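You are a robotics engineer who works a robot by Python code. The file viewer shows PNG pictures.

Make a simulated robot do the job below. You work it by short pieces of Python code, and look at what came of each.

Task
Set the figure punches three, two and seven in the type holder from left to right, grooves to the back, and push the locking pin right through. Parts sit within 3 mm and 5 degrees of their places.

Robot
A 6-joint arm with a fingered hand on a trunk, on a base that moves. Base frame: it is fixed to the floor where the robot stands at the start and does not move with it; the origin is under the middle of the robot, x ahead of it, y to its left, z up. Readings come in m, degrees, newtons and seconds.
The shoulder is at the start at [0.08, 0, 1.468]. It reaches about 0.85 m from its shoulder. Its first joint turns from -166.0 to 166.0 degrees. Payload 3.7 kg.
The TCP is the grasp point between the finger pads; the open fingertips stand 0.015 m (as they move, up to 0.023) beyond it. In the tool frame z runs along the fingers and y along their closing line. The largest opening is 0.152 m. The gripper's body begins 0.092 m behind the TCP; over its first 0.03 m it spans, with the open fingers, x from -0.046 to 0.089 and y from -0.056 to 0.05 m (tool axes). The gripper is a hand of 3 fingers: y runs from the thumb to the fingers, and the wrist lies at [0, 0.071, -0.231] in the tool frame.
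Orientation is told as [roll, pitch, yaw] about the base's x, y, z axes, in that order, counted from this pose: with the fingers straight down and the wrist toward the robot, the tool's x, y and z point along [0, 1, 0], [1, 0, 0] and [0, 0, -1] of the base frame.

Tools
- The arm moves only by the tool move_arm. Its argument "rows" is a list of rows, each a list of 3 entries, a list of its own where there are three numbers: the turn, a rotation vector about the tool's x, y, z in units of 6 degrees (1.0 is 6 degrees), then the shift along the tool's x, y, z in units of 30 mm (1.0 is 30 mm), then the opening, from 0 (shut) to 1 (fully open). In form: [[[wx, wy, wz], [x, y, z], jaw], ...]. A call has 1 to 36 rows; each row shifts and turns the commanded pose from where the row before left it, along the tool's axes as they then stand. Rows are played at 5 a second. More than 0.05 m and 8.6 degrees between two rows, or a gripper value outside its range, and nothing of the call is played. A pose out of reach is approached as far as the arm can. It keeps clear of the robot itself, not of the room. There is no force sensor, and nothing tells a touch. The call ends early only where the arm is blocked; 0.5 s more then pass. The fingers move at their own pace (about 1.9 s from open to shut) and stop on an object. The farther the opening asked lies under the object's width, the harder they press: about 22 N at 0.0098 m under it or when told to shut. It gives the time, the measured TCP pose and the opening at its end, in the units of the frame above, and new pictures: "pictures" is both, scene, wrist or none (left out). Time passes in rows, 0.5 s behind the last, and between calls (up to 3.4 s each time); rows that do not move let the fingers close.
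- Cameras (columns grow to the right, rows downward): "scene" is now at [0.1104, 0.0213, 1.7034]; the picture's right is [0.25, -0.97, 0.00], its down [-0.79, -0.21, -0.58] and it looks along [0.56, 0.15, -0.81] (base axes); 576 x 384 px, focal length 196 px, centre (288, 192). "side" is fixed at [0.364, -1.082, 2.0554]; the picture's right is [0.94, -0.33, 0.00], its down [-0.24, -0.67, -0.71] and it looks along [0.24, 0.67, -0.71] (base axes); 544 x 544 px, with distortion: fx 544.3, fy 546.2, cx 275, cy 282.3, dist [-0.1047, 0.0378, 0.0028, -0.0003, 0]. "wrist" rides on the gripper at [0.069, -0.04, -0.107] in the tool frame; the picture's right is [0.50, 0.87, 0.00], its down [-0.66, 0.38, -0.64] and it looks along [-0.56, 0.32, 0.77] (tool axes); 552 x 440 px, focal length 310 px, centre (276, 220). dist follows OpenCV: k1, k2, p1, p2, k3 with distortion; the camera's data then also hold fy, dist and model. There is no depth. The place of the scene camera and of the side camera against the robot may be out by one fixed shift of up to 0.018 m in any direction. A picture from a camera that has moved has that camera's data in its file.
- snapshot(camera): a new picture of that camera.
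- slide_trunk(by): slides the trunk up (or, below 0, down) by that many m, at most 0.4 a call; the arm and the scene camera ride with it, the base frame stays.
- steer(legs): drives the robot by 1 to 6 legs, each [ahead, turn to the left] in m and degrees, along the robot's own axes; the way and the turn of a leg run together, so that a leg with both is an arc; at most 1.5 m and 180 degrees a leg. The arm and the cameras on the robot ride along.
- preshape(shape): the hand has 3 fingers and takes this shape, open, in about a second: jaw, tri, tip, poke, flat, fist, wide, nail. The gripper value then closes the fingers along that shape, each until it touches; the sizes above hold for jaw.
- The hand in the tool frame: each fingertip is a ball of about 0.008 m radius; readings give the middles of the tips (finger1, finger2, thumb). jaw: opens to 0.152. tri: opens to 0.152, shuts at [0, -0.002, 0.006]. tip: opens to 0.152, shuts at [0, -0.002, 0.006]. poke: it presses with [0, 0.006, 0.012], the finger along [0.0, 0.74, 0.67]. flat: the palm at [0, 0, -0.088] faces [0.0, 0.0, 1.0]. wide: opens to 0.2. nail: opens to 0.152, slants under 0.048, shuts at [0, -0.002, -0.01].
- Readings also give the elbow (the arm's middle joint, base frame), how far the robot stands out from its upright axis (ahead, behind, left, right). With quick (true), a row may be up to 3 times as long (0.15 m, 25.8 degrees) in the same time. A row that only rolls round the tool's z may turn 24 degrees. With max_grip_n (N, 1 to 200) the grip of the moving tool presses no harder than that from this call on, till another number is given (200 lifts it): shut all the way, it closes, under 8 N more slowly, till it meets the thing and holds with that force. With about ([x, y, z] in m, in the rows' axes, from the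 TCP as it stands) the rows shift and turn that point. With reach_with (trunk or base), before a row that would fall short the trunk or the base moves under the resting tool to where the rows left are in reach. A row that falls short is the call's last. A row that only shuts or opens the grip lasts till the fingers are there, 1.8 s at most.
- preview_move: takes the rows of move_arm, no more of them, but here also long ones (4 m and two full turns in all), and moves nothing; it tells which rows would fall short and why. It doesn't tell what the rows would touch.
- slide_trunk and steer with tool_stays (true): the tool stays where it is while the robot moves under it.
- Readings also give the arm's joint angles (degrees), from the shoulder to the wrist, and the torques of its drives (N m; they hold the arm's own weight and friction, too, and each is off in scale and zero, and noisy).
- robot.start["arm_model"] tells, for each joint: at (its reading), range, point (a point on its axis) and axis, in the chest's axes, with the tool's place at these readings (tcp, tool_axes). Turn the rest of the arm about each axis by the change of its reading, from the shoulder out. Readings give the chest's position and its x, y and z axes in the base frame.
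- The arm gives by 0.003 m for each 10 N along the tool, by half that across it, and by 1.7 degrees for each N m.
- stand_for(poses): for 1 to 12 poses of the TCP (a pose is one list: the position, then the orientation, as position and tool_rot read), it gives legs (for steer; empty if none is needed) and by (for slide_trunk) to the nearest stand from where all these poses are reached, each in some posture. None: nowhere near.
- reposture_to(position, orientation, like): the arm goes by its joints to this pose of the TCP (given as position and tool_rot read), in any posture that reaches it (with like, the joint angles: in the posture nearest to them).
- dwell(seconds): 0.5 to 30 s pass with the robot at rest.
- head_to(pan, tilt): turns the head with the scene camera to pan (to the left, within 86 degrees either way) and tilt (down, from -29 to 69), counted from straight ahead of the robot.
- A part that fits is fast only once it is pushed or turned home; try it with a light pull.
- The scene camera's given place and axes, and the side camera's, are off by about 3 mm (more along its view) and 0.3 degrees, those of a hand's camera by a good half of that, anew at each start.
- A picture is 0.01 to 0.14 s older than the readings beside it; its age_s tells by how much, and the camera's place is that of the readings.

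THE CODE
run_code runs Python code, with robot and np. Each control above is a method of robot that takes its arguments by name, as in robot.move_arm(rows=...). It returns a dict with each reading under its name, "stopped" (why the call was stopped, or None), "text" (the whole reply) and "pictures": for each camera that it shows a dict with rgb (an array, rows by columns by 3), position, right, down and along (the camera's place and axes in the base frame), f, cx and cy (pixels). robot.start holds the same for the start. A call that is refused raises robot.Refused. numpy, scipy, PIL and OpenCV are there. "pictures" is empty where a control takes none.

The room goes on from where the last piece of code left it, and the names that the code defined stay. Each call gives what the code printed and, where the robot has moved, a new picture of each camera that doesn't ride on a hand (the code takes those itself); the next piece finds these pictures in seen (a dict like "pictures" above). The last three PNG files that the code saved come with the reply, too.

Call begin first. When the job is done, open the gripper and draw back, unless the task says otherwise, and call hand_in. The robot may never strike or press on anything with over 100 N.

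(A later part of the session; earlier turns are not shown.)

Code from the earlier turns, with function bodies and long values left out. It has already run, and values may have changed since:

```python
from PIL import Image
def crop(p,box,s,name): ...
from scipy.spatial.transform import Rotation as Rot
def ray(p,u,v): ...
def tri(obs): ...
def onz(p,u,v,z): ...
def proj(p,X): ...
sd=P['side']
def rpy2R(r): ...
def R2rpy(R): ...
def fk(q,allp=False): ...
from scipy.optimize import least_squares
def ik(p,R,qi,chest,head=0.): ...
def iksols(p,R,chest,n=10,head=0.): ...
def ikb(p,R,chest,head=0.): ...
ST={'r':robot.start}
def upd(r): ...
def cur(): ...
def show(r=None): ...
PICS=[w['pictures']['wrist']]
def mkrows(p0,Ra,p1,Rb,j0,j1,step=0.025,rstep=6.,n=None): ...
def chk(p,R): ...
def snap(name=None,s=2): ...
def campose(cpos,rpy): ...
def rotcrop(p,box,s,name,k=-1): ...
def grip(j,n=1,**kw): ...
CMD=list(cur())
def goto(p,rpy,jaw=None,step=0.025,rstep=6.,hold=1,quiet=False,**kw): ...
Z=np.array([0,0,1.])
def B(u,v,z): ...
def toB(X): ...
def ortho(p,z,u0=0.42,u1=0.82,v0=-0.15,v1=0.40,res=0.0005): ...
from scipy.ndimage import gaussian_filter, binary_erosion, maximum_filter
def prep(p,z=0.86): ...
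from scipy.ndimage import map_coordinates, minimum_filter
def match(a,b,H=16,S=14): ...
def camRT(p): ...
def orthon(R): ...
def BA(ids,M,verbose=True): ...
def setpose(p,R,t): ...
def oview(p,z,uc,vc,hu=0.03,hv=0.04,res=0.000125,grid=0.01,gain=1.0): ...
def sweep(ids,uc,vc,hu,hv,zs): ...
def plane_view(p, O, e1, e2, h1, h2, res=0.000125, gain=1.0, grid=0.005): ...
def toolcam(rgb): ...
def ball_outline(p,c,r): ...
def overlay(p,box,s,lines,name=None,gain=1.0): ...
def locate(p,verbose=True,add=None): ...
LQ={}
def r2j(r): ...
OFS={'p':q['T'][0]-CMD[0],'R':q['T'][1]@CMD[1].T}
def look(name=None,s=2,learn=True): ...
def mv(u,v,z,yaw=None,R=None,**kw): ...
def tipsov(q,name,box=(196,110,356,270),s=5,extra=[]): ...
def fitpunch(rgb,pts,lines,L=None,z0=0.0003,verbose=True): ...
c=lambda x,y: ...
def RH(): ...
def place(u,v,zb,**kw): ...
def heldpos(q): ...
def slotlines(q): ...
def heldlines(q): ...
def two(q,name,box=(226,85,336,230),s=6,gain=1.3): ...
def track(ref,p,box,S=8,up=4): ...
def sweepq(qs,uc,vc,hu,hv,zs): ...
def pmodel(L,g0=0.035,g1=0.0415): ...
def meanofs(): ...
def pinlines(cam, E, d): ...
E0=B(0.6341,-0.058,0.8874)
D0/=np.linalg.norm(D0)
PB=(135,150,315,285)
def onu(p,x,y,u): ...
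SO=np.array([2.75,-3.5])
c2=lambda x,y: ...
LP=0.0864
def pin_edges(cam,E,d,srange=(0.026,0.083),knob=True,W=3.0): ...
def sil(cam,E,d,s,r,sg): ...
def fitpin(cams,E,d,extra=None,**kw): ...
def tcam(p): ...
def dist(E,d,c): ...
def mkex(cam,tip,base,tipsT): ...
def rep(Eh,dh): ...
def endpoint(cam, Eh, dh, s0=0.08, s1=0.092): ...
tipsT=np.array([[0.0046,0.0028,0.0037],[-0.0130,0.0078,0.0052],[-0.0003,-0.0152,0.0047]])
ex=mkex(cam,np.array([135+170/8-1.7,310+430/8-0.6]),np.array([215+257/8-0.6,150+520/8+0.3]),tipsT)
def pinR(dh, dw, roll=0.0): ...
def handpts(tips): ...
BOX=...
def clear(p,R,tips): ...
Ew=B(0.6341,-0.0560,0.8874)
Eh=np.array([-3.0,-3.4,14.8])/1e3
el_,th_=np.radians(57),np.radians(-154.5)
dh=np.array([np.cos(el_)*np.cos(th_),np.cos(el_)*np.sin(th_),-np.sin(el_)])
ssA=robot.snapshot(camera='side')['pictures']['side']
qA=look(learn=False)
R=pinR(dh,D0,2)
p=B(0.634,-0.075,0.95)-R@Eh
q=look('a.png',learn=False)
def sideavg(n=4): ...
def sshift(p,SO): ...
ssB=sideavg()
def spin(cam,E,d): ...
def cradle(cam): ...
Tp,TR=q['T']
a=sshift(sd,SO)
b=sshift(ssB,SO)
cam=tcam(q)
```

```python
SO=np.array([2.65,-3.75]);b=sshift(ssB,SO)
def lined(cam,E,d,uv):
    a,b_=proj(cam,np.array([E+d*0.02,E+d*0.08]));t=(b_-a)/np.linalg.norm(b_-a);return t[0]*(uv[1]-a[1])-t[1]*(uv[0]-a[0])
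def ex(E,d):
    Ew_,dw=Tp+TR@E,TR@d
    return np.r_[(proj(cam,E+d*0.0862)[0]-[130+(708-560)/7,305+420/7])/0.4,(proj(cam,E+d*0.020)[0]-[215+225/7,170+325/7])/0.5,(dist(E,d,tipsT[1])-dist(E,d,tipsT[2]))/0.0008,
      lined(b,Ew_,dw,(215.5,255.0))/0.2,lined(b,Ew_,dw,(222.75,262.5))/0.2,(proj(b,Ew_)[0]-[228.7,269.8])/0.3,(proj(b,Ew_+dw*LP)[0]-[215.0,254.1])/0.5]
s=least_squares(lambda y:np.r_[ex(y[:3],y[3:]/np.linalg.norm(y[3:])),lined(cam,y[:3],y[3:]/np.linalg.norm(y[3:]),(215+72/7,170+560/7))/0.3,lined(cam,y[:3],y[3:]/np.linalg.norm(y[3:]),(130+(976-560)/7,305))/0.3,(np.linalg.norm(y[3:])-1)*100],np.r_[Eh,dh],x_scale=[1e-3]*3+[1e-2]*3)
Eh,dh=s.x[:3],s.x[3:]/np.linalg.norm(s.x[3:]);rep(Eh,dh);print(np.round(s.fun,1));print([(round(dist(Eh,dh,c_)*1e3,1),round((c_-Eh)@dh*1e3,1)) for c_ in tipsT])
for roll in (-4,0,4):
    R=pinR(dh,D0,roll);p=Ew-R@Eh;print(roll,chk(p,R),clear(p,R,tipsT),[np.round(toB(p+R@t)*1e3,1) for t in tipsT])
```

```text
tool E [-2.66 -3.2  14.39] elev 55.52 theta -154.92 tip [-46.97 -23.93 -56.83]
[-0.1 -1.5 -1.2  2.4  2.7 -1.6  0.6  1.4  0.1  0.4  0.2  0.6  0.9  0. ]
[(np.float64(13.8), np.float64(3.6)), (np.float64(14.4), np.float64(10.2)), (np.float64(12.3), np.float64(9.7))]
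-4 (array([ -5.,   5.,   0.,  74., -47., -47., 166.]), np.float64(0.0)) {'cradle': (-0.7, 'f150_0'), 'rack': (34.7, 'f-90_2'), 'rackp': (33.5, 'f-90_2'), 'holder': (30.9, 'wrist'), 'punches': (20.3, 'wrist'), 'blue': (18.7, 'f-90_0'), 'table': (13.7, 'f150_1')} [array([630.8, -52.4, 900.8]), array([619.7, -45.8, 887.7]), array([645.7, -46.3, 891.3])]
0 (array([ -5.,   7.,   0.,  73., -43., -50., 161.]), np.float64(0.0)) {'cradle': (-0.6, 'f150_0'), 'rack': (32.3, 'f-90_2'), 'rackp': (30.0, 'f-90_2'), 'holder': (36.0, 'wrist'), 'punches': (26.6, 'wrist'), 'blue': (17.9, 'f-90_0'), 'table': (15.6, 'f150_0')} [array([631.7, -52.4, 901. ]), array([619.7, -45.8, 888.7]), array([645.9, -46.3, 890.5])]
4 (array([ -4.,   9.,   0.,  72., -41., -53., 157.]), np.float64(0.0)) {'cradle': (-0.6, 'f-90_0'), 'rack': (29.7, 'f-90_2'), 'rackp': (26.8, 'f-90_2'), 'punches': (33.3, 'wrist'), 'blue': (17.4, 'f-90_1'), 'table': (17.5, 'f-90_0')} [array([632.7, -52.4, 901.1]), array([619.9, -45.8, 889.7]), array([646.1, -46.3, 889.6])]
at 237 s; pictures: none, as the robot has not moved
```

```python
def pinworld(q):
    Tp,TR=q['T'];E=Tp+TR@Eh;d=TR@dh;print('  E',np.round(toB(E)*1e3,2),'tip',np.round(toB(E+d*LP)*1e3,2));return E,d
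def pinto(E,dw,roll,**kw):
    R=pinR(dh,dw,roll);p=E-R@Eh
    return goto(p-OFS['p'],OFS['R'].T@R,**kw)
def groove(cam): return [(proj(cam,np.array([B(0.6339+s,0.0172,0.8872),B(0.6341+s,-0.0343,0.8872)])),(0,255,255)) for s in (0.0037,-0.0037)]+cradle(cam)
OFS['p']=B(-0.0002,-0.0003,-0.0002);OFS['R']=np.eye(3)
pinto(B(0.6341,-0.058,0.92),D0,3,step=0.008,hold=1);q=look(learn=False);pinworld(q)
pinto(B(0.6341,-0.0565,0.898),D0,3,step=0.004,hold=2);q=look(learn=False);E,d=pinworld(q)
overlay(q,(125,150,335,385),4,pinlines(q,E,d)+groove(q),'a.png')
b=sshift(sideavg(2),SO);overlay(b,(186,225,256,295),12,spin(b,E,d)+cradle(b),'b.png');
```

```text
t 238.8 p [0.6275, 0.0947, 0.932] open 0.015 q [-4.4, 7.1, 0.0, 81.0, -37.7, -57.9, 152.0] err mm [-0.3  0.1  0.5] deg [-0.16  0.09  0.13] 
pic 104
loc n 44 med px 0.08 TCP uvz [632.36 -48.63 931.32] rpy [  52.08  -23.47 -151.75] map-cmd [-0.74 -0.65 -0.21] map-read [-0.44 -0.85 -0.68]
  E [633.55 -58.38 920.01] tip [633.21  28.02 919.84]
t 240.9 p [0.6264, 0.097, 0.909] open 0.0148 q [-4.6, 7.9, 0.0, 74.9, -40.0, -54.0, 156.2] err mm [-1.1  1.  -0.5] deg [-0.03  0.04  0.09] 
pic 105
loc n 51 med px 0.11 TCP uvz [632.39 -47.35 909.33] rpy [  52.03  -23.43 -151.76] map-cmd [-0.71 -0.88 -0.2 ] map-read [ 0.14 -2.06  0.33]
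  E [633.58 -57.09 898.01] tip [633.28  29.31 897.92]
at 241 s; pictures: scene, side, a.png, b.png
```

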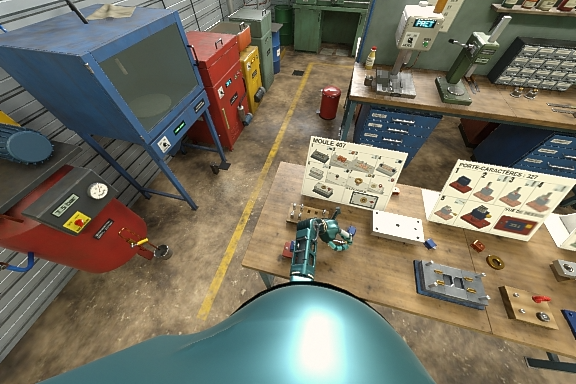

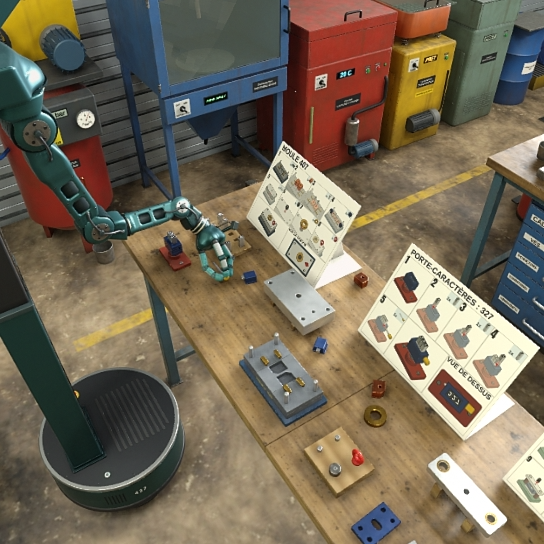

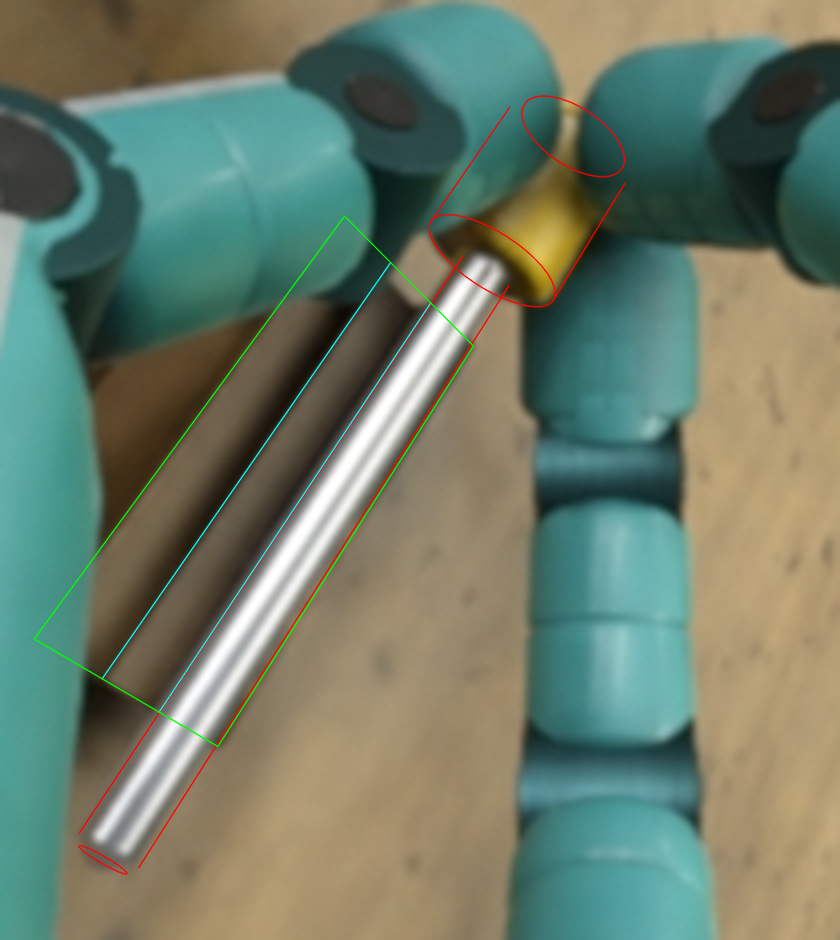

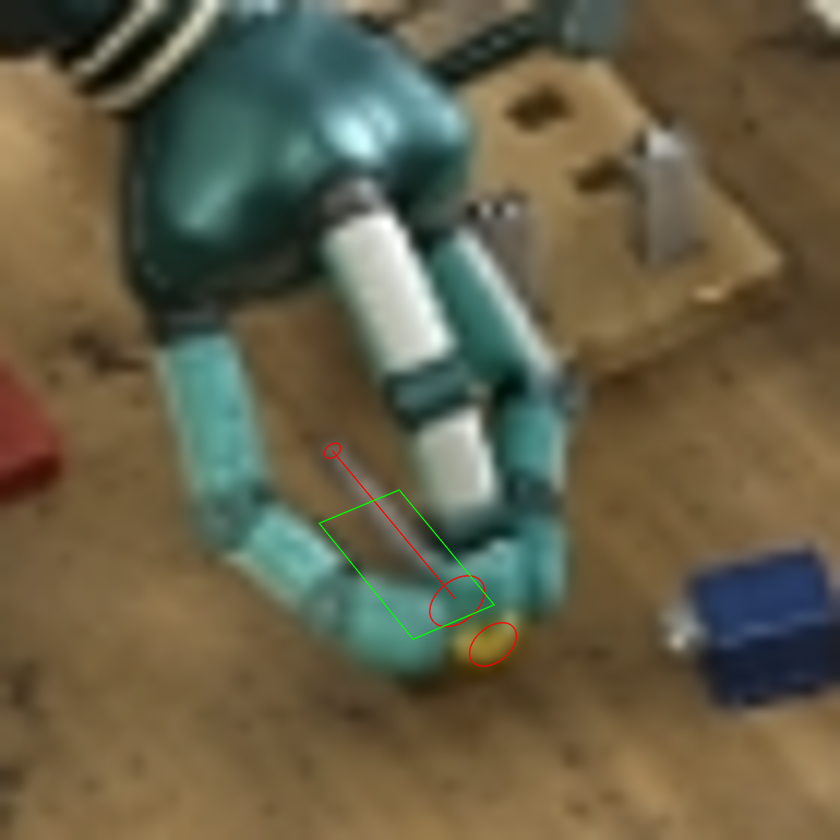

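```python
Image.fromarray(np.hstack([overlay(q,(135,195,255,350),5.3,[],gain=1.8),overlay(q,(135,195,255,350),5.3,groove(q),gain=1.8)])).save('a.png')
Image.fromarray(np.vstack([oview(x_,0.8872,0.634,-0.010,0.02,0.045,res=0.0001,gain=1.7,grid=0.005) for x_ in (q,LQ[104])])).save('b.png')
print(toB(q['position']))
```

```text
[0.7031 0.0154 1.0037]
at 241 s; pictures: a.png, b.png
```

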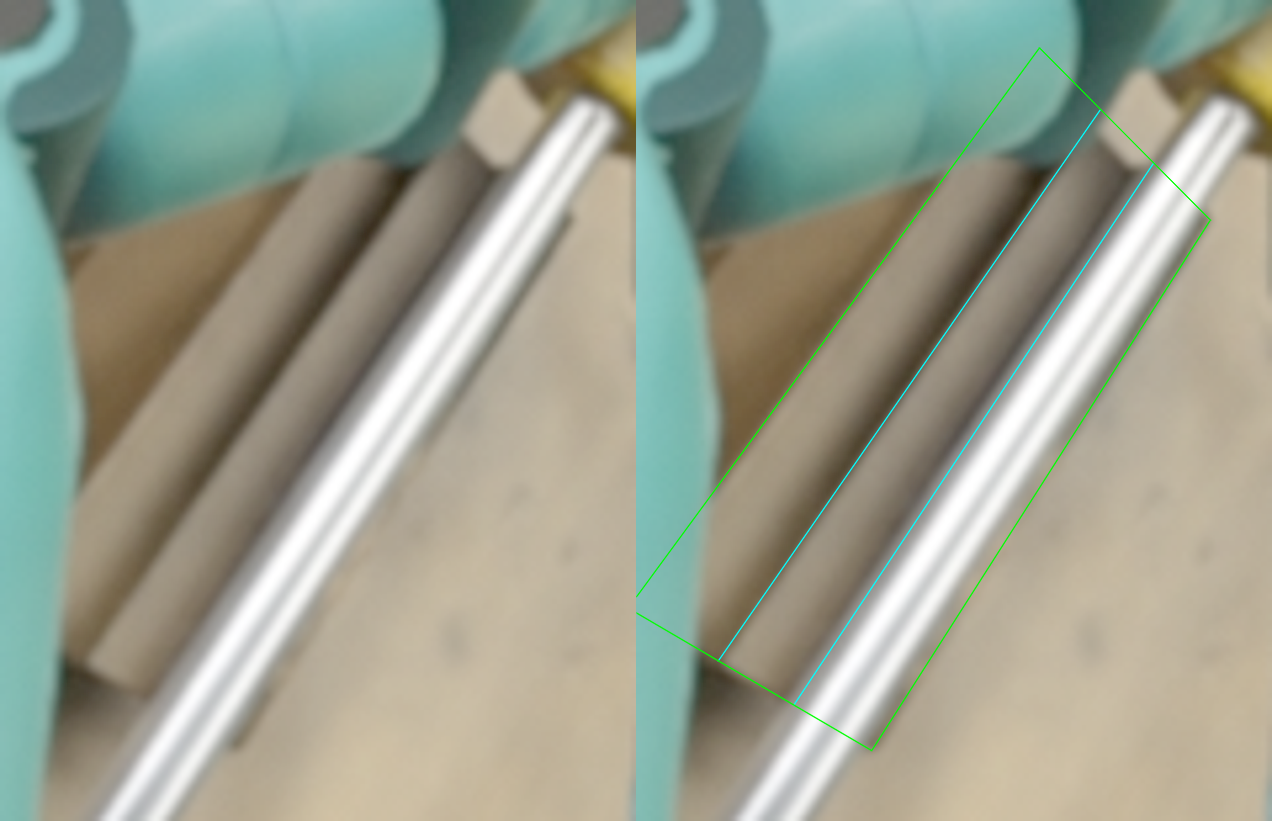

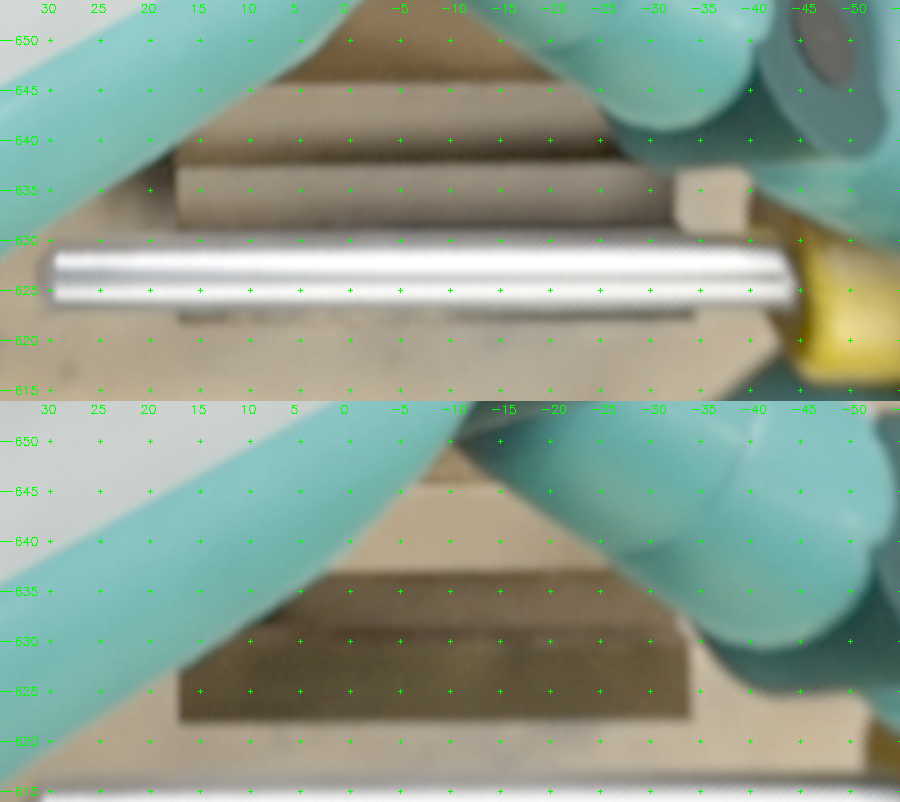

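```python
OFS['p']=B(-0.0006,-0.0007,-0.0002);qref=q
TB=(143,345,168,370);KB=(236,205,266,228)
ims=[]
for zz in (0.8915,0.8885):
    pinto(B(0.6341,-0.0560,zz),D0,3,step=0.0015,hold=2);q=look(learn=False);E,d=pinworld(q);print(track(qref,q,TB),track(qref,q,KB),ST['r']['joint torques'])
    ims.append(overlay(q,(130,170,300,385),3.7,pinlines(q,E,d)+groove(q),gain=1.3))
Image.fromarray(np.hstack(ims)).save('a.png')
```

```text
t 242.8 p [0.6287, 0.0987, 0.9027] open 0.0149 q [-4.8, 8.5, 0.0, 72.8, -40.9, -52.9, 157.6] err mm [ 1.   1.7 -0.3] deg [-0.03  0.04  0.09] 
pic 106
loc n 46 med px 0.11 TCP uvz [633.24 -46.07 903.13] rpy [  52.13  -23.44 -151.78] map-cmd [-0.26 -0.49  0.11] map-read [-1.63 -1.92  0.43]
  E [634.44 -55.82 891.83] tip [634.1   30.58 891.61]
(np.float64(-1.5), np.float64(-1.0), 0.95) (np.float64(-0.25), np.float64(0.0), 1.0) [1.03, 9.92, 1.01, 10.33, -0.98, 0.58, 0.16]
t 244.3 p [0.6275, 0.0974, 0.899] open 0.0142 q [-4.7, 8.7, 0.0, 71.7, -41.3, -52.1, 158.2] err mm [-0.2  0.4 -1. ] deg [-0.03  0.04  0.09] 
pic 107
loc n 40 med px 0.07 TCP uvz [632.99 -46.56 899.25] rpy [  52.11  -23.45 -151.66] map-cmd [-0.51 -0.98 -0.78] map-read [-0.42 -1.41  0.25]
  E [634.21 -56.3  887.94] tip [633.7   30.1  887.74]
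(np.float64(1.25), np.float64(1.25), 0.94) (np.float64(0.0), np.float64(0.25), 1.0) [0.95, 10.7, 0.55, 11.53, -0.97, 0.59, 0.11]
at 244 s; pictures: scene, side, a.png
```

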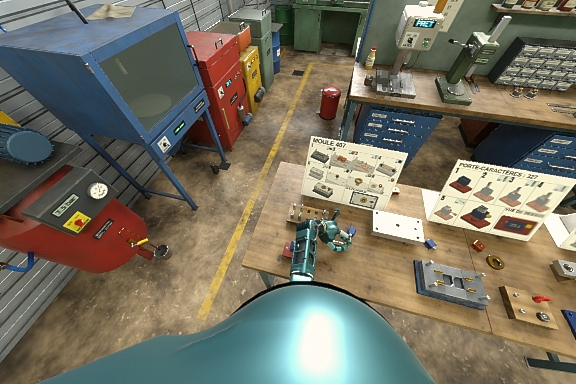

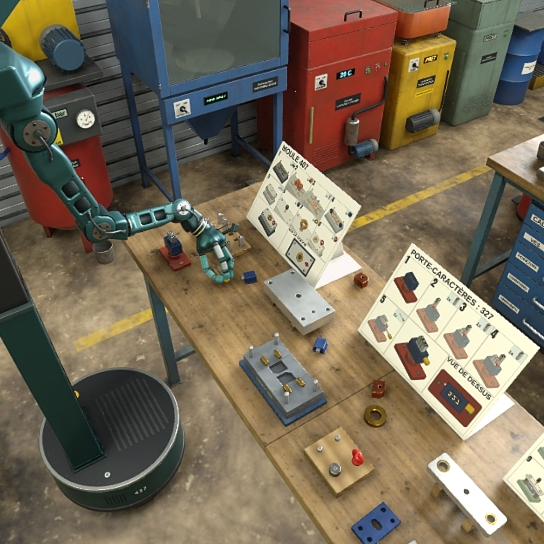

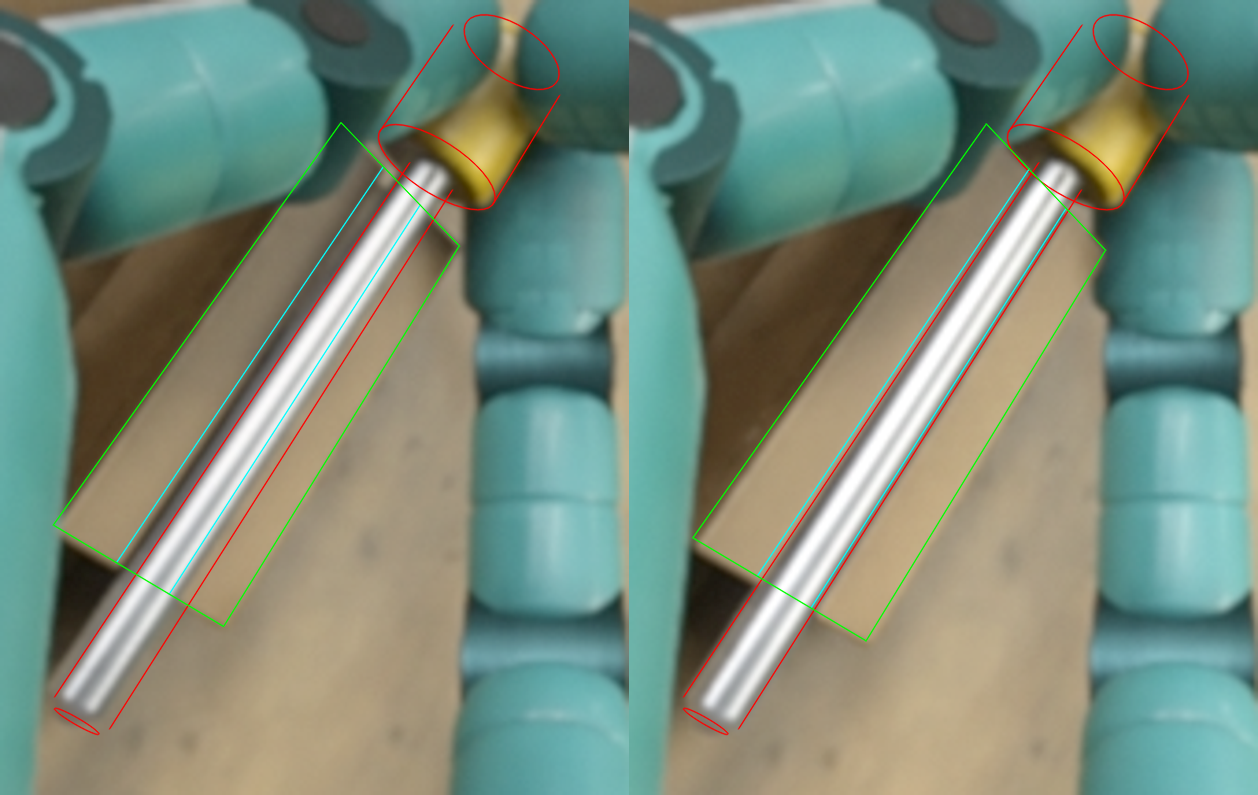

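```python
goto(CMD[0]+B(0,0.0008,-0.0008),CMD[1],hold=2);q=look(learn=False);E,d=pinworld(q);print(track(qref,q,TB),track(qref,q,KB),ST['r']['fingertips'])
i0=overlay(q,(130,150,320,385),3.3,pinlines(q,E,d)+groove(q),gain=1.3)
grip(r2j(0.023),4);q=look(learn=False)
i1=overlay(q,(130,150,320,385),3.3,pinlines(q,E,d)+groove(q),gain=1.3)
Image.fromarray(np.hstack([i0,i1])).save('a.png')
```

```text
t 245.4 p [0.6278, 0.0984, 0.8988] open 0.0148 q [-4.7, 8.7, 0.0, 71.6, -41.4, -52.1, 158.4] err mm [ 0.3  0.6 -0.4] deg [-0.03  0.04  0.09] 
pic 108
loc n 45 med px 0.08 TCP uvz [633.1  -46.33 898.54] rpy [  52.14  -23.53 -151.77] map-cmd [-0.4  -1.55 -0.69] map-read [-0.83 -2.09 -0.26]
  E [634.28 -56.09 887.24] tip [633.92  30.31 886.97]
(np.float64(1.25), np.float64(2.0), 0.94) (np.float64(0.25), np.float64(0.0), 0.99) [[0.0044, 0.0013, 0.0031], [-0.0125, 0.0077, 0.0052], [-0.0003, -0.0143, 0.0041]]
open 0.0293 tips [[0.0205, 0.0114, 0.0058], [-0.0208, 0.0119, 0.0066], [0.0, -0.0223, 0.006]] p [0.6277, 0.0984, 0.8989] [52.0, -23.4, -151.7] None
pic 109
loc n 62 med px 0.09 TCP uvz [633.02 -46.34 898.6 ] rpy [  52.13  -23.53 -151.75] map-cmd [-0.47 -1.57 -0.63] map-read [-0.8  -2.12 -0.3 ]
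at 247 s; pictures: scene, side, a.png
```

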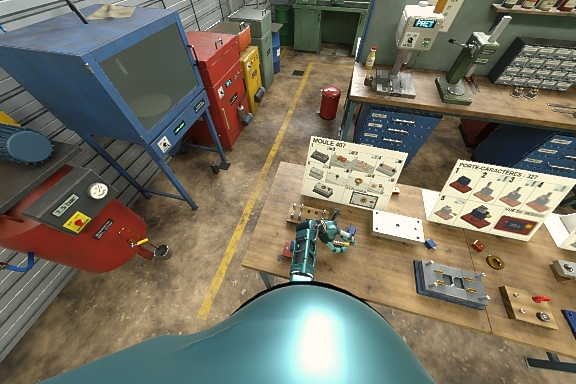

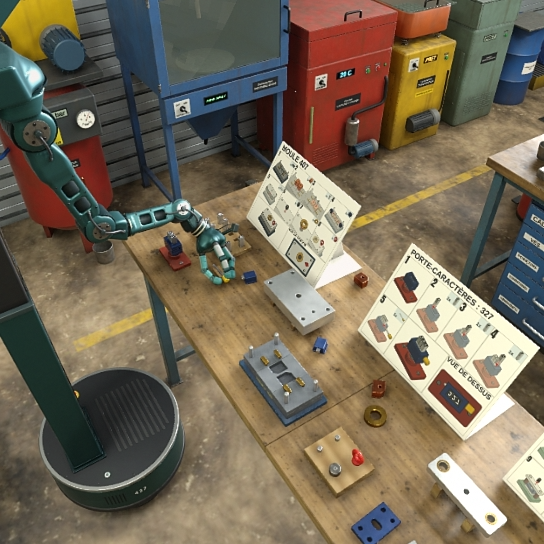

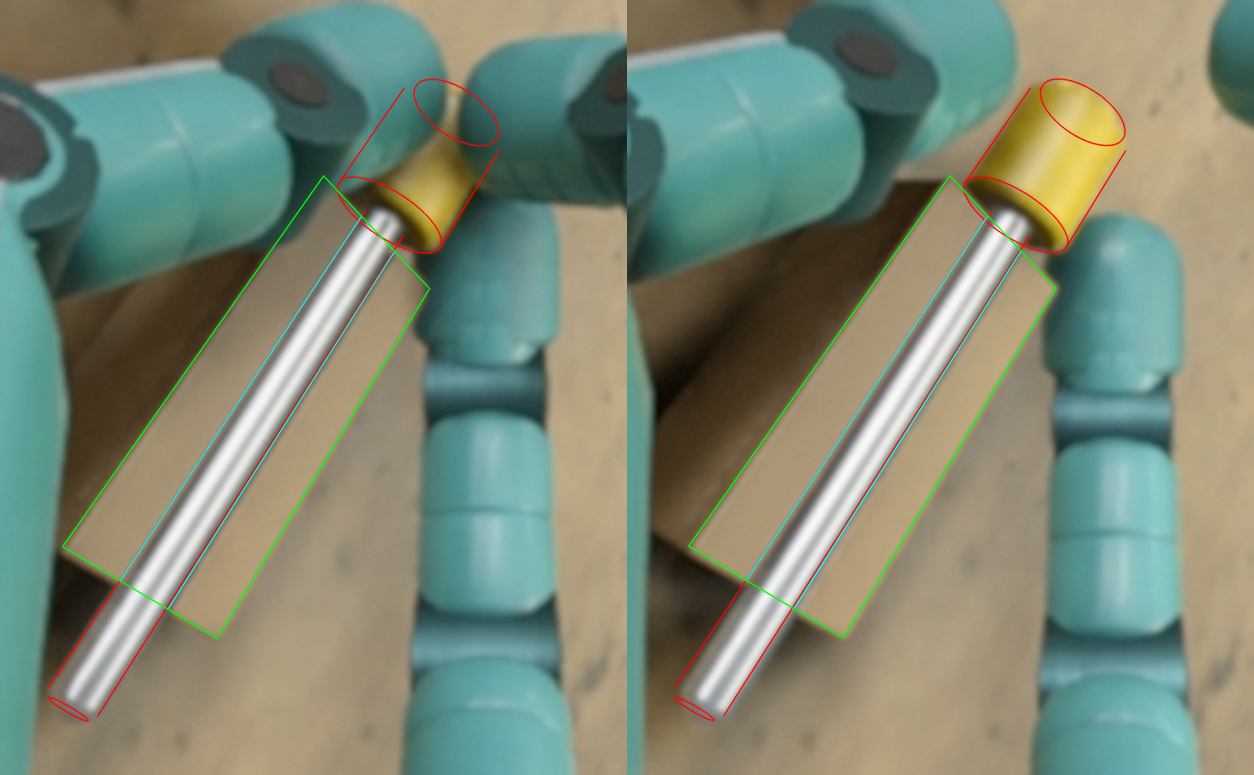

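```python
goto(CMD[0]+B(0,-0.002,0.008),CMD[1],step=0.002,hold=0)
goto(CMD[0]+B(0,-0.004,0.04),CMD[1],step=0.006,hold=0)
OFS['p']=B(0.0,0.0002,0.0)
mv(634,-55,945,yaw=218.1,rstep=5,hold=2)
PV=[look(learn=False)]
mv(600,-45,935,yaw=218.1,hold=2);PV.append(look(learn=False))
mv(645,-45,925,yaw=218.1,hold=2);PV.append(look(learn=False))
E0n=B(0.6341,-0.056,0.8874)
Image.fromarray(np.vstack([oview(q,0.8874,0.634,-0.015,0.015,0.05,res=0.0001,gain=1.1,grid=0.005) for q in PV+[LQ[109]]])).save('a.png')
```

```text
t 248.5 p [0.628, 0.0957, 0.9071] open 0.0293 q [-4.5, 8.2, 0.0, 74.0, -40.2, -53.4, 156.4] err mm [ 0.  -0.1 -0.1] deg [-0.03  0.04  0.09] 
t 250.2 p [0.6274, 0.0929, 0.9456] open 0.0293 q [-4.0, 6.6, 0.0, 84.9, -36.2, -60.4, 149.2] err mm [-1.4  1.  -1.6] deg [-0.03  0.04  0.09] 
t 253.1 p [0.63, 0.0878, 0.9447] open 0.0293 q [29.4, 13.7, 0.0, 90.6, 32.1, -80.1, 126.7] err mm [-0.3  0.1 -0.3] deg [-0.06  0.08  0.2 ] 
pic 110
loc n 145 med px 0.07 TCP uvz [633.32 -54.73 945.2 ] rpy [   0.06    0.02 -141.65] map-cmd [-0.68  0.47  0.2 ] map-read [-0.38  0.33  0.5 ]
t 254.2 p [0.596, 0.0896, 0.9327] open 0.0293 q [30.7, 7.6, 0.0, 96.6, 32.6, -80.6, 125.5] err mm [ 1.1 -0.3 -2.3] deg [-0.14  0.02  0.2 ] 
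pic 111
loc n 164 med px 0.08 TCP uvz [599.79 -44.76 933.76] rpy [   0.13   -0.03 -141.66] map-cmd [-0.21  0.44 -1.24] map-read [-1.17  0.96  1.06]
t 255.3 p [0.6386, 0.1027, 0.9255] open 0.0293 q [26.9, 14.2, 0.0, 85.2, 31.7, -74.7, 126.1] err mm [-0.2  2.8  0.5] deg [-0.14  0.02  0.2 ] 
pic 112
loc n 182 med px 0.08 TCP uvz [644.23 -42.55 923.87] rpy [   0.13   -0.05 -141.66] map-cmd [-0.77  2.65 -1.13] map-read [-1.18 -0.09 -1.63]
at 255 s; pictures: scene, side, a.png
```

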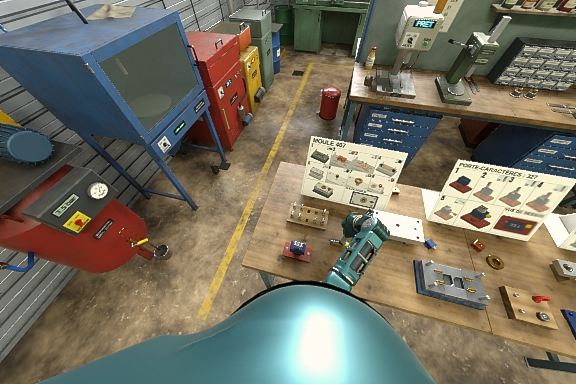

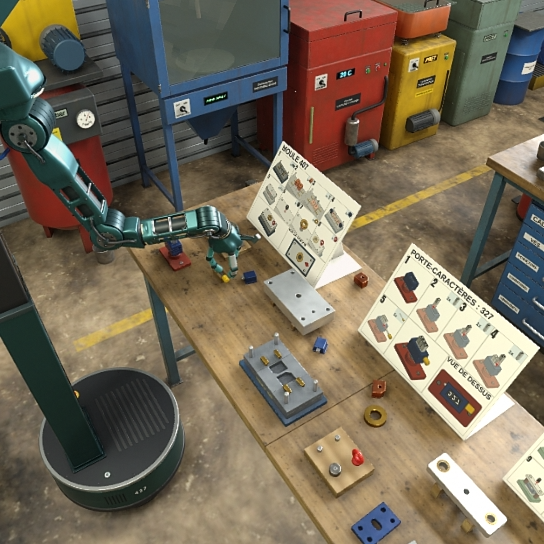

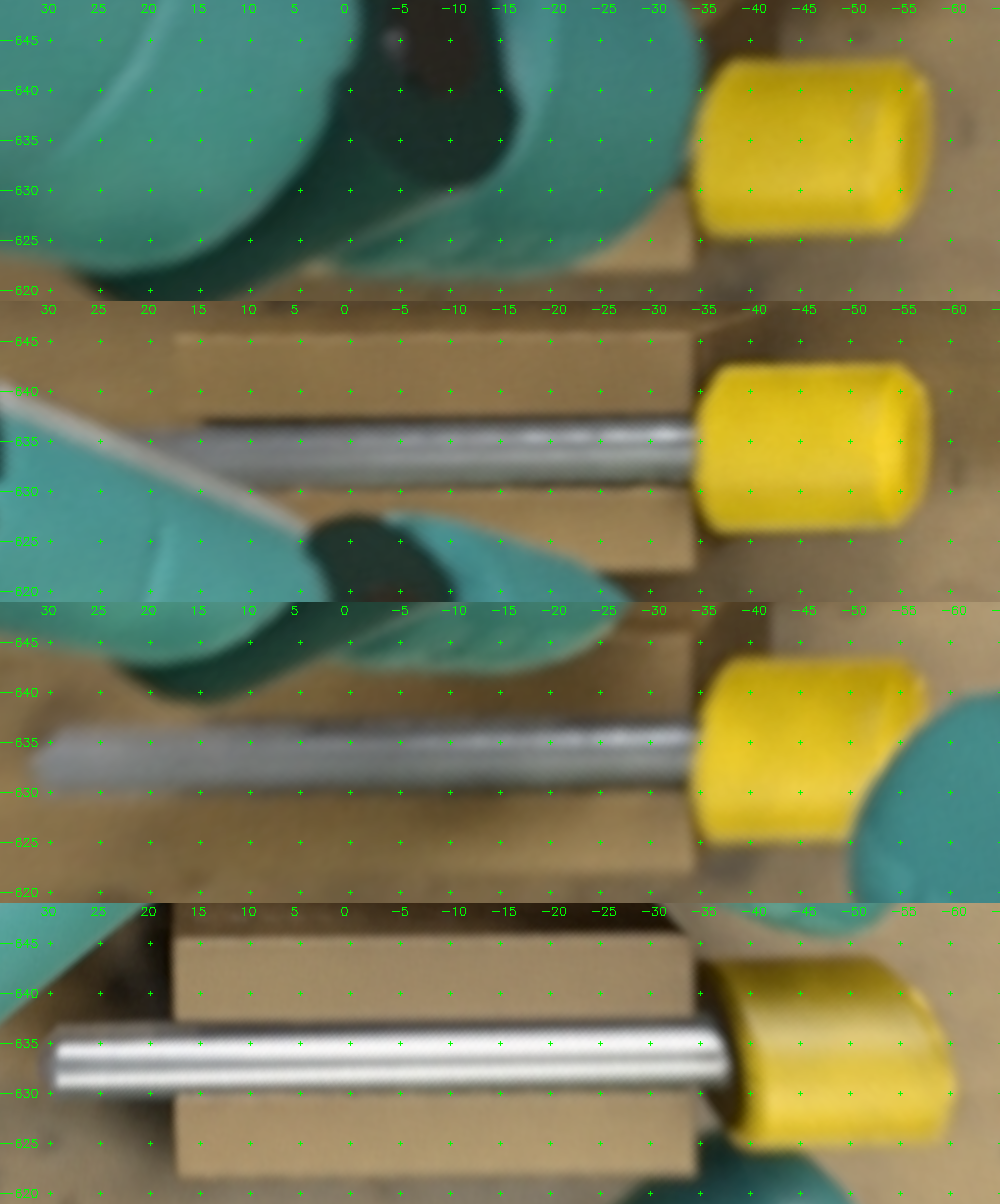

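```python
E0=B(0.6346,-0.0561,0.8875);D0=B(0.6332,0.0303,0.8874)-E0;D0/=np.linalg.norm(D0)
YP=218.8;G=np.array([633.7,-54.4,892.1])
OFS['p']=B(-0.0004,0.0006,-0.0004);OFS['R']=Rot.from_euler('z',0.2,degrees=True).as_matrix()
mv(G[0],G[1],912,yaw=YP,step=0.006,hold=2);q=look(learn=False);ee=[toB(q['T'][0]-CMD[0])]
mv(G[0],G[1],900,yaw=YP,step=0.003,hold=2);q=look(learn=False);ee.append(toB(q['T'][0]-CMD[0]))
OFS['p']=B(*np.mean(ee+[toB(OFS['p'])],0))
mv(*G,yaw=YP,step=0.002,hold=2);q=look(learn=False)
print(toB(q['T'][0])*1e3-G);overlay(q,PB,5,pinlines(q,E0,D0),'a.png');
```

```text
t 256.6 p [0.6282, 0.0891, 0.912] open 0.0293 q [29.3, 13.4, 0.0, 83.8, 33.2, -74.3, 122.4] err mm [-2.2  1.1 -0.4] deg [0.  0.  0.3] 
pic 113
loc n 168 med px 0.08 TCP uvz [633.24 -53.38 911.72] rpy [   0.06   -0.04 -141.23] map-cmd [-0.86  1.62 -0.68] map-read [ 1.    0.01 -0.28]
t 258.0 p [0.6292, 0.0903, 0.8999] open 0.0293 q [29.1, 13.5, 0.0, 81.2, 33.5, -72.1, 121.1] err mm [-1.2  2.3 -0.5] deg [0.  0.  0.3] 
pic 114
loc n 139 med px 0.07 TCP uvz [633.82 -52.55 900.09] rpy [   0.03    0.01 -141.2 ] map-cmd [-0.28  2.45 -0.31] map-read [ 0.34 -0.1   0.19]
t 259.3 p [0.6301, 0.0885, 0.8918] open 0.0293 q [29.3, 13.6, 0.0, 79.3, 33.9, -70.8, 119.9] err mm [-0.6  1.5 -0.8] deg [0.  0.  0.3] 
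pic 115
loc n 131 med px 0.09 TCP uvz [633.37 -53.87 892.35] rpy [   0.08   -0.06 -141.15] map-cmd [-0.85  2.09 -0.21] map-read [-0.58  0.54  0.55]
[-0.3303  0.5316  0.2481]
at 259 s; pictures: scene, side, a.png
```

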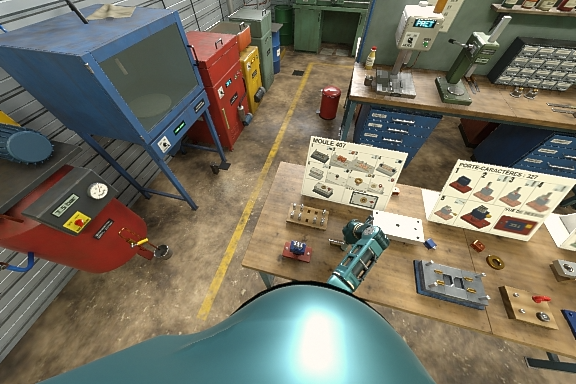

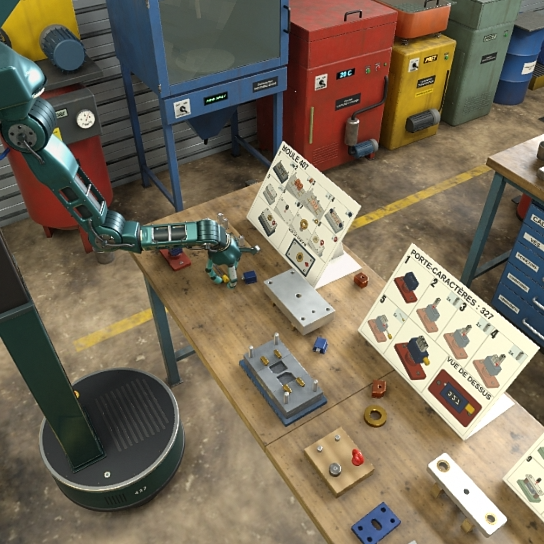

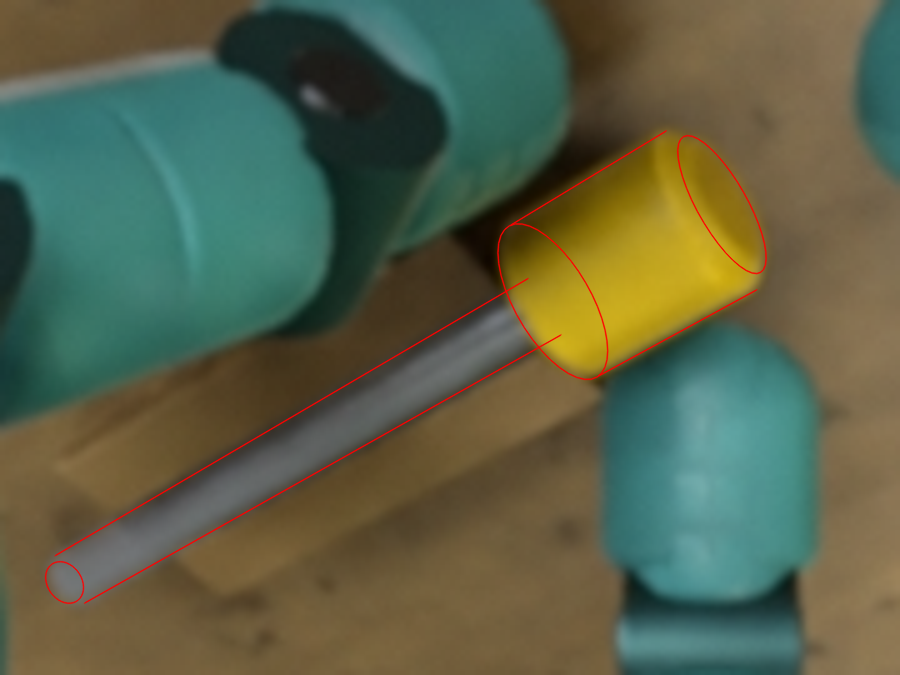

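```python
qp0=q
grip(0.0,3,max_grip_n=7);grip(0.0,4)
q=look(learn=False);qp1=q
overlay(q,PB,6,pinlines(q,E0,D0),'a.png',gain=1.2);
```

```text
open 0.0124 tips [[0.0059, 0.0026, 0.0066], [-0.0145, 0.0095, 0.0075], [0.0003, -0.0167, 0.0052]] p [0.6301, 0.0884, 0.8919] [0.1, 0.0, -141.1] None
open 0.0125 tips [[0.0062, 0.0033, 0.0059], [-0.0135, 0.0085, 0.0055], [0.0, -0.0165, 0.0053]] p [0.6299, 0.0885, 0.8919] [0.0, 0.0, -141.1] None
pic 116
loc n 108 med px 0.09 TCP uvz [633.16 -53.8  892.47] rpy [   0.06   -0.04 -141.14] map-cmd [-1.06  2.16 -0.09] map-read [-0.6   0.56  0.57]
at 262 s; pictures: scene, side, a.png
```

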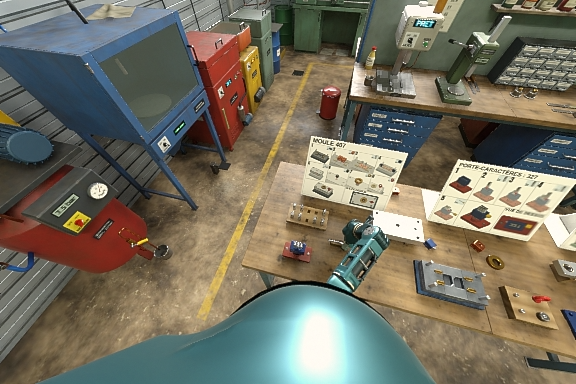

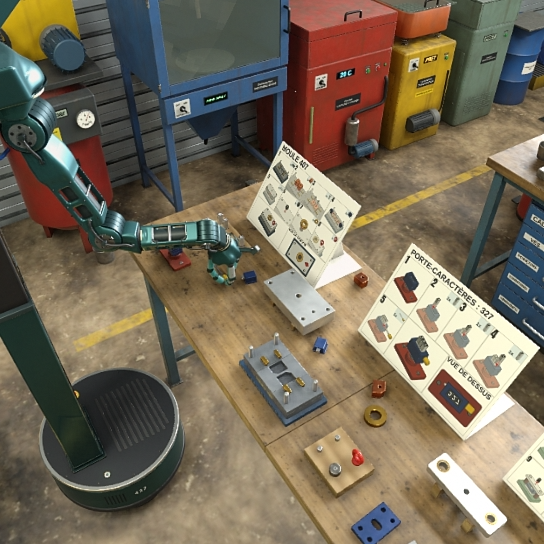

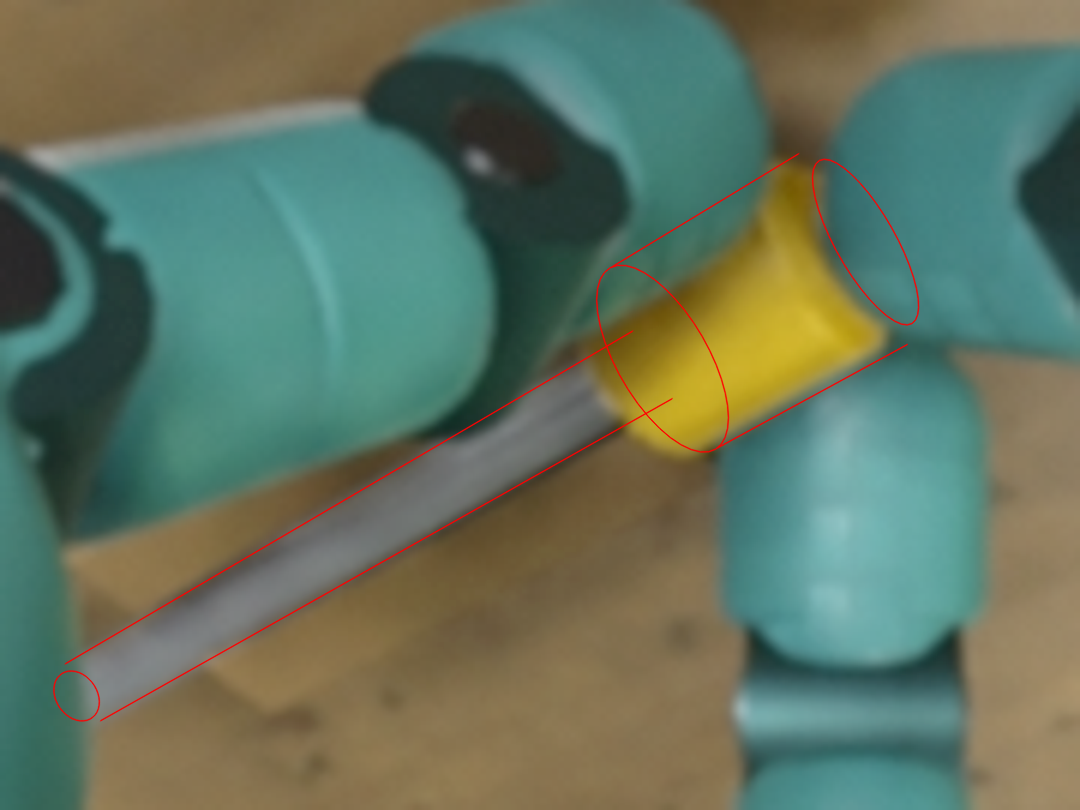

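```python
Tp,TR=qp1['T'];Eh=TR.T@(E0+D0*0.0016-Tp);dh=TR.T@D0;rep(Eh,dh)
goto(CMD[0]+B(0,-0.001,0.006),CMD[1],step=0.0015,hold=2)
p=snap();cam=tcam(p);i0=overlay(cam,PB,3.6,pinlines(cam,Eh,dh),gain=1.2)
KB2=(240,190,280,222);tr=track(qp1,p,KB2);print(tr,ST['r']['fingertips'])
if abs(tr[0])<2 and abs(tr[1])<2: goto(CMD[0]+B(0,0,0.034),CMD[1],step=0.005,hold=2)
q=look(learn=False);cam=tcam(q);i1=overlay(cam,PB,3.6,pinlines(cam,Eh,dh),gain=1.2);print(track(qp1,q,KB2),ST['r']['fingertips'])
Image.fromarray(np.hstack([i0,i1])).save('a.png')
```

```text
tool E [ 1.24 -0.97  4.98] elev 0.01 theta -154.96 tip [-77.04 -37.53   4.97]
t 264.0 p [0.6294, 0.0867, 0.8983] open 0.0131 q [29.5, 13.7, 0.0, 80.5, 33.7, -71.9, 120.5] err mm [-1.5  0.6 -0.3] deg [-0.08 -0.06  0.3 ] 
pic 117
(np.float64(0.25), np.float64(0.25), 0.99) [[0.0062, 0.0033, 0.0059], [-0.0135, 0.0085, 0.0055], [0.0, -0.0165, 0.0053]]
t 266.3 p [0.6298, 0.0878, 0.9317] open 0.0134 q [29.4, 13.6, 0.0, 87.9, 32.6, -78.0, 124.8] err mm [-1.1  1.7 -0.9] deg [-0.08 -0.06  0.3 ] 
pic 118
loc n 121 med px 0.08 TCP uvz [633.58 -54.44 932.25] rpy [   0.06   -0.03 -141.18] map-cmd [-0.64  2.51 -0.31] map-read [0.07 0.57 0.55]
(np.float64(1.25), np.float64(0.75), 0.96) [[0.0064, 0.0036, 0.0061], [-0.0135, 0.0085, 0.0055], [0.0002, -0.0161, 0.0052]]
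at 266 s; pictures: scene, side, a.png
```

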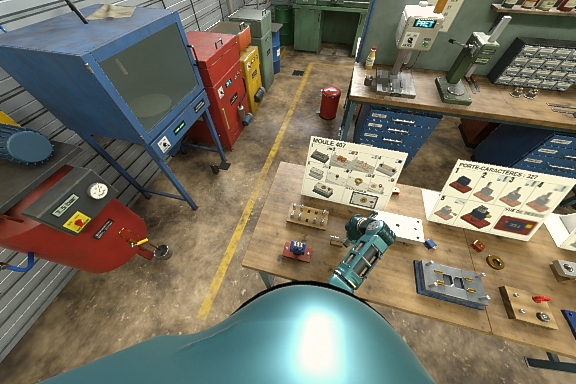

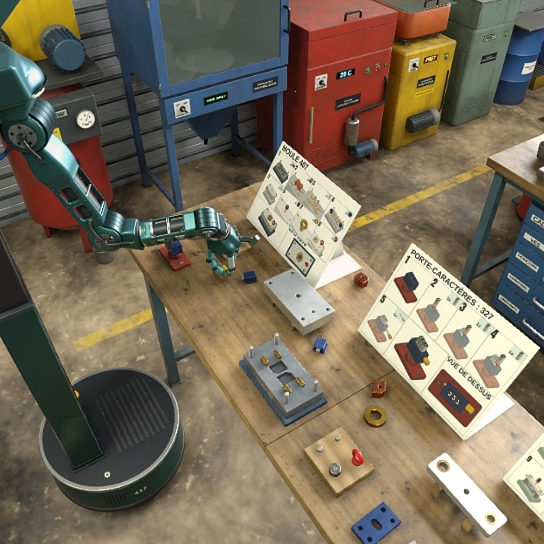

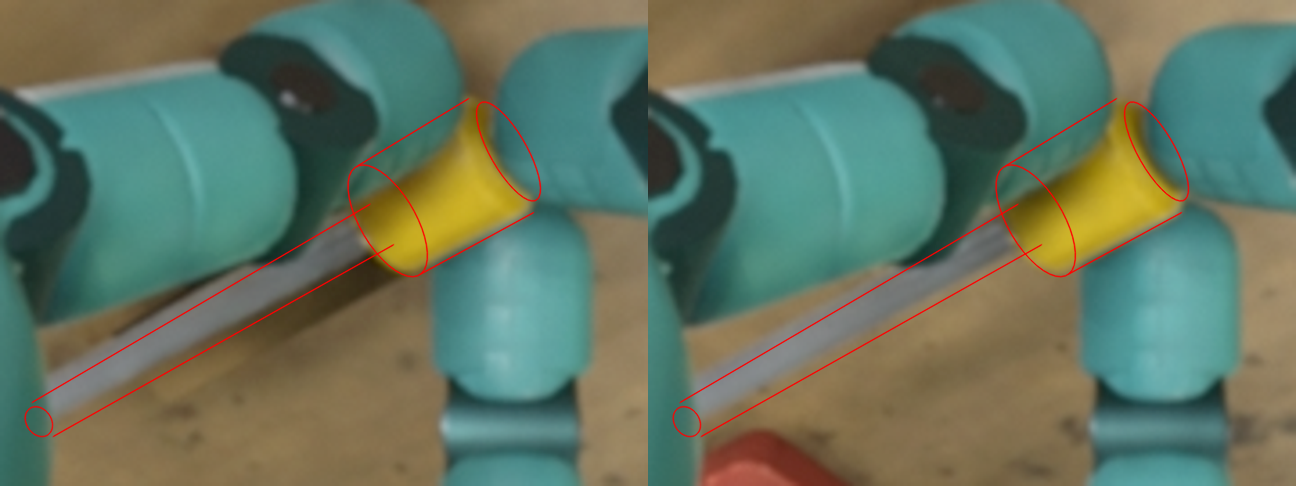

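```python
def shaft_offsets(cam,E,d,ss=(0.045,0.055,0.065,0.075)):
    # lateral image offset (px) of the shaft's middle from the model, by the steel/wood colour
    rgb=np.asarray(cam['rgb']).astype(float);a=(rgb[...,0]-rgb[...,2])/(rgb.sum(2)+20);out=[]
    for s in ss:
        x,nn=sil(cam,E,d,s,0.003,1);c0=proj(cam,E+d*s)[0];t=np.arange(-16,16.01,0.25)
        v=np.mean([map_coordinates(a,[(proj(cam,E+d*(s+k))[0][1]+t*nn[1])-.5,(proj(cam,E+d*(s+k))[0][0]+t*nn[0])-.5],order=1) for k in np.arange(-0.002,0.0021,0.0005)],0)
        g=np.gradient(gaussian_filter(v,2));k0=g.argmin();k1=g.argmax()
        def cen(g,k): sl=slice(max(k-6,0),k+7);w=np.maximum(g[sl]-0.5*g[k],0);return w@t[sl]/w.sum()
        e0,e1=cen(-g,k0),cen(g,k1);out.append((round((e0+e1)/2,2),round(e1-e0,1)))
    return [(float(a),float(b)) for a,b in out],nn
for k in (116,117,118): print(k,shaft_offsets(tcam(PICS[k]),Eh,dh,(0.055,0.065,0.075)))
r=upd(robot.dwell(seconds=3));q=look(learn=False);print(shaft_offsets(tcam(q),Eh,dh,(0.055,0.065,0.075)))
E,d=pinworld(q);b=sshift(sideavg(3),SO)
Image.fromarray(np.hstack([overlay(b,(200,238,245,288),14,[]),overlay(b,(200,238,245,288),14,spin(b,E,d)+cradle(b))])).save('a.png')
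```

```text
116 ([(-10.5, -7.6), (0.15, 11.4), (0.26, 12.0)], array([0.4983, 0.867 ]))
117 ([(-12.01, -3.8), (-3.71, 12.6), (-4.09, 12.1)], array([0.4983, 0.867 ]))
118 ([(-11.85, -5.3), (-3.49, 12.1), (-3.75, 11.9)], array([0.4983, 0.867 ]))
pic 119
loc n 124 med px 0.08 TCP uvz [633.58 -54.52 932.26] rpy [   0.06   -0.   -141.18] map-cmd [-0.63  2.44 -0.31] map-read [0.08 0.5  0.56]
([(-11.97, -5.1), (-3.98, 12.0), (-4.3, 11.9)], array([0.4983, 0.867 ]))
  E [635.   -55.22 927.28] tip [633.67  31.17 927.21]
at 269 s; pictures: scene, side, a.png
```

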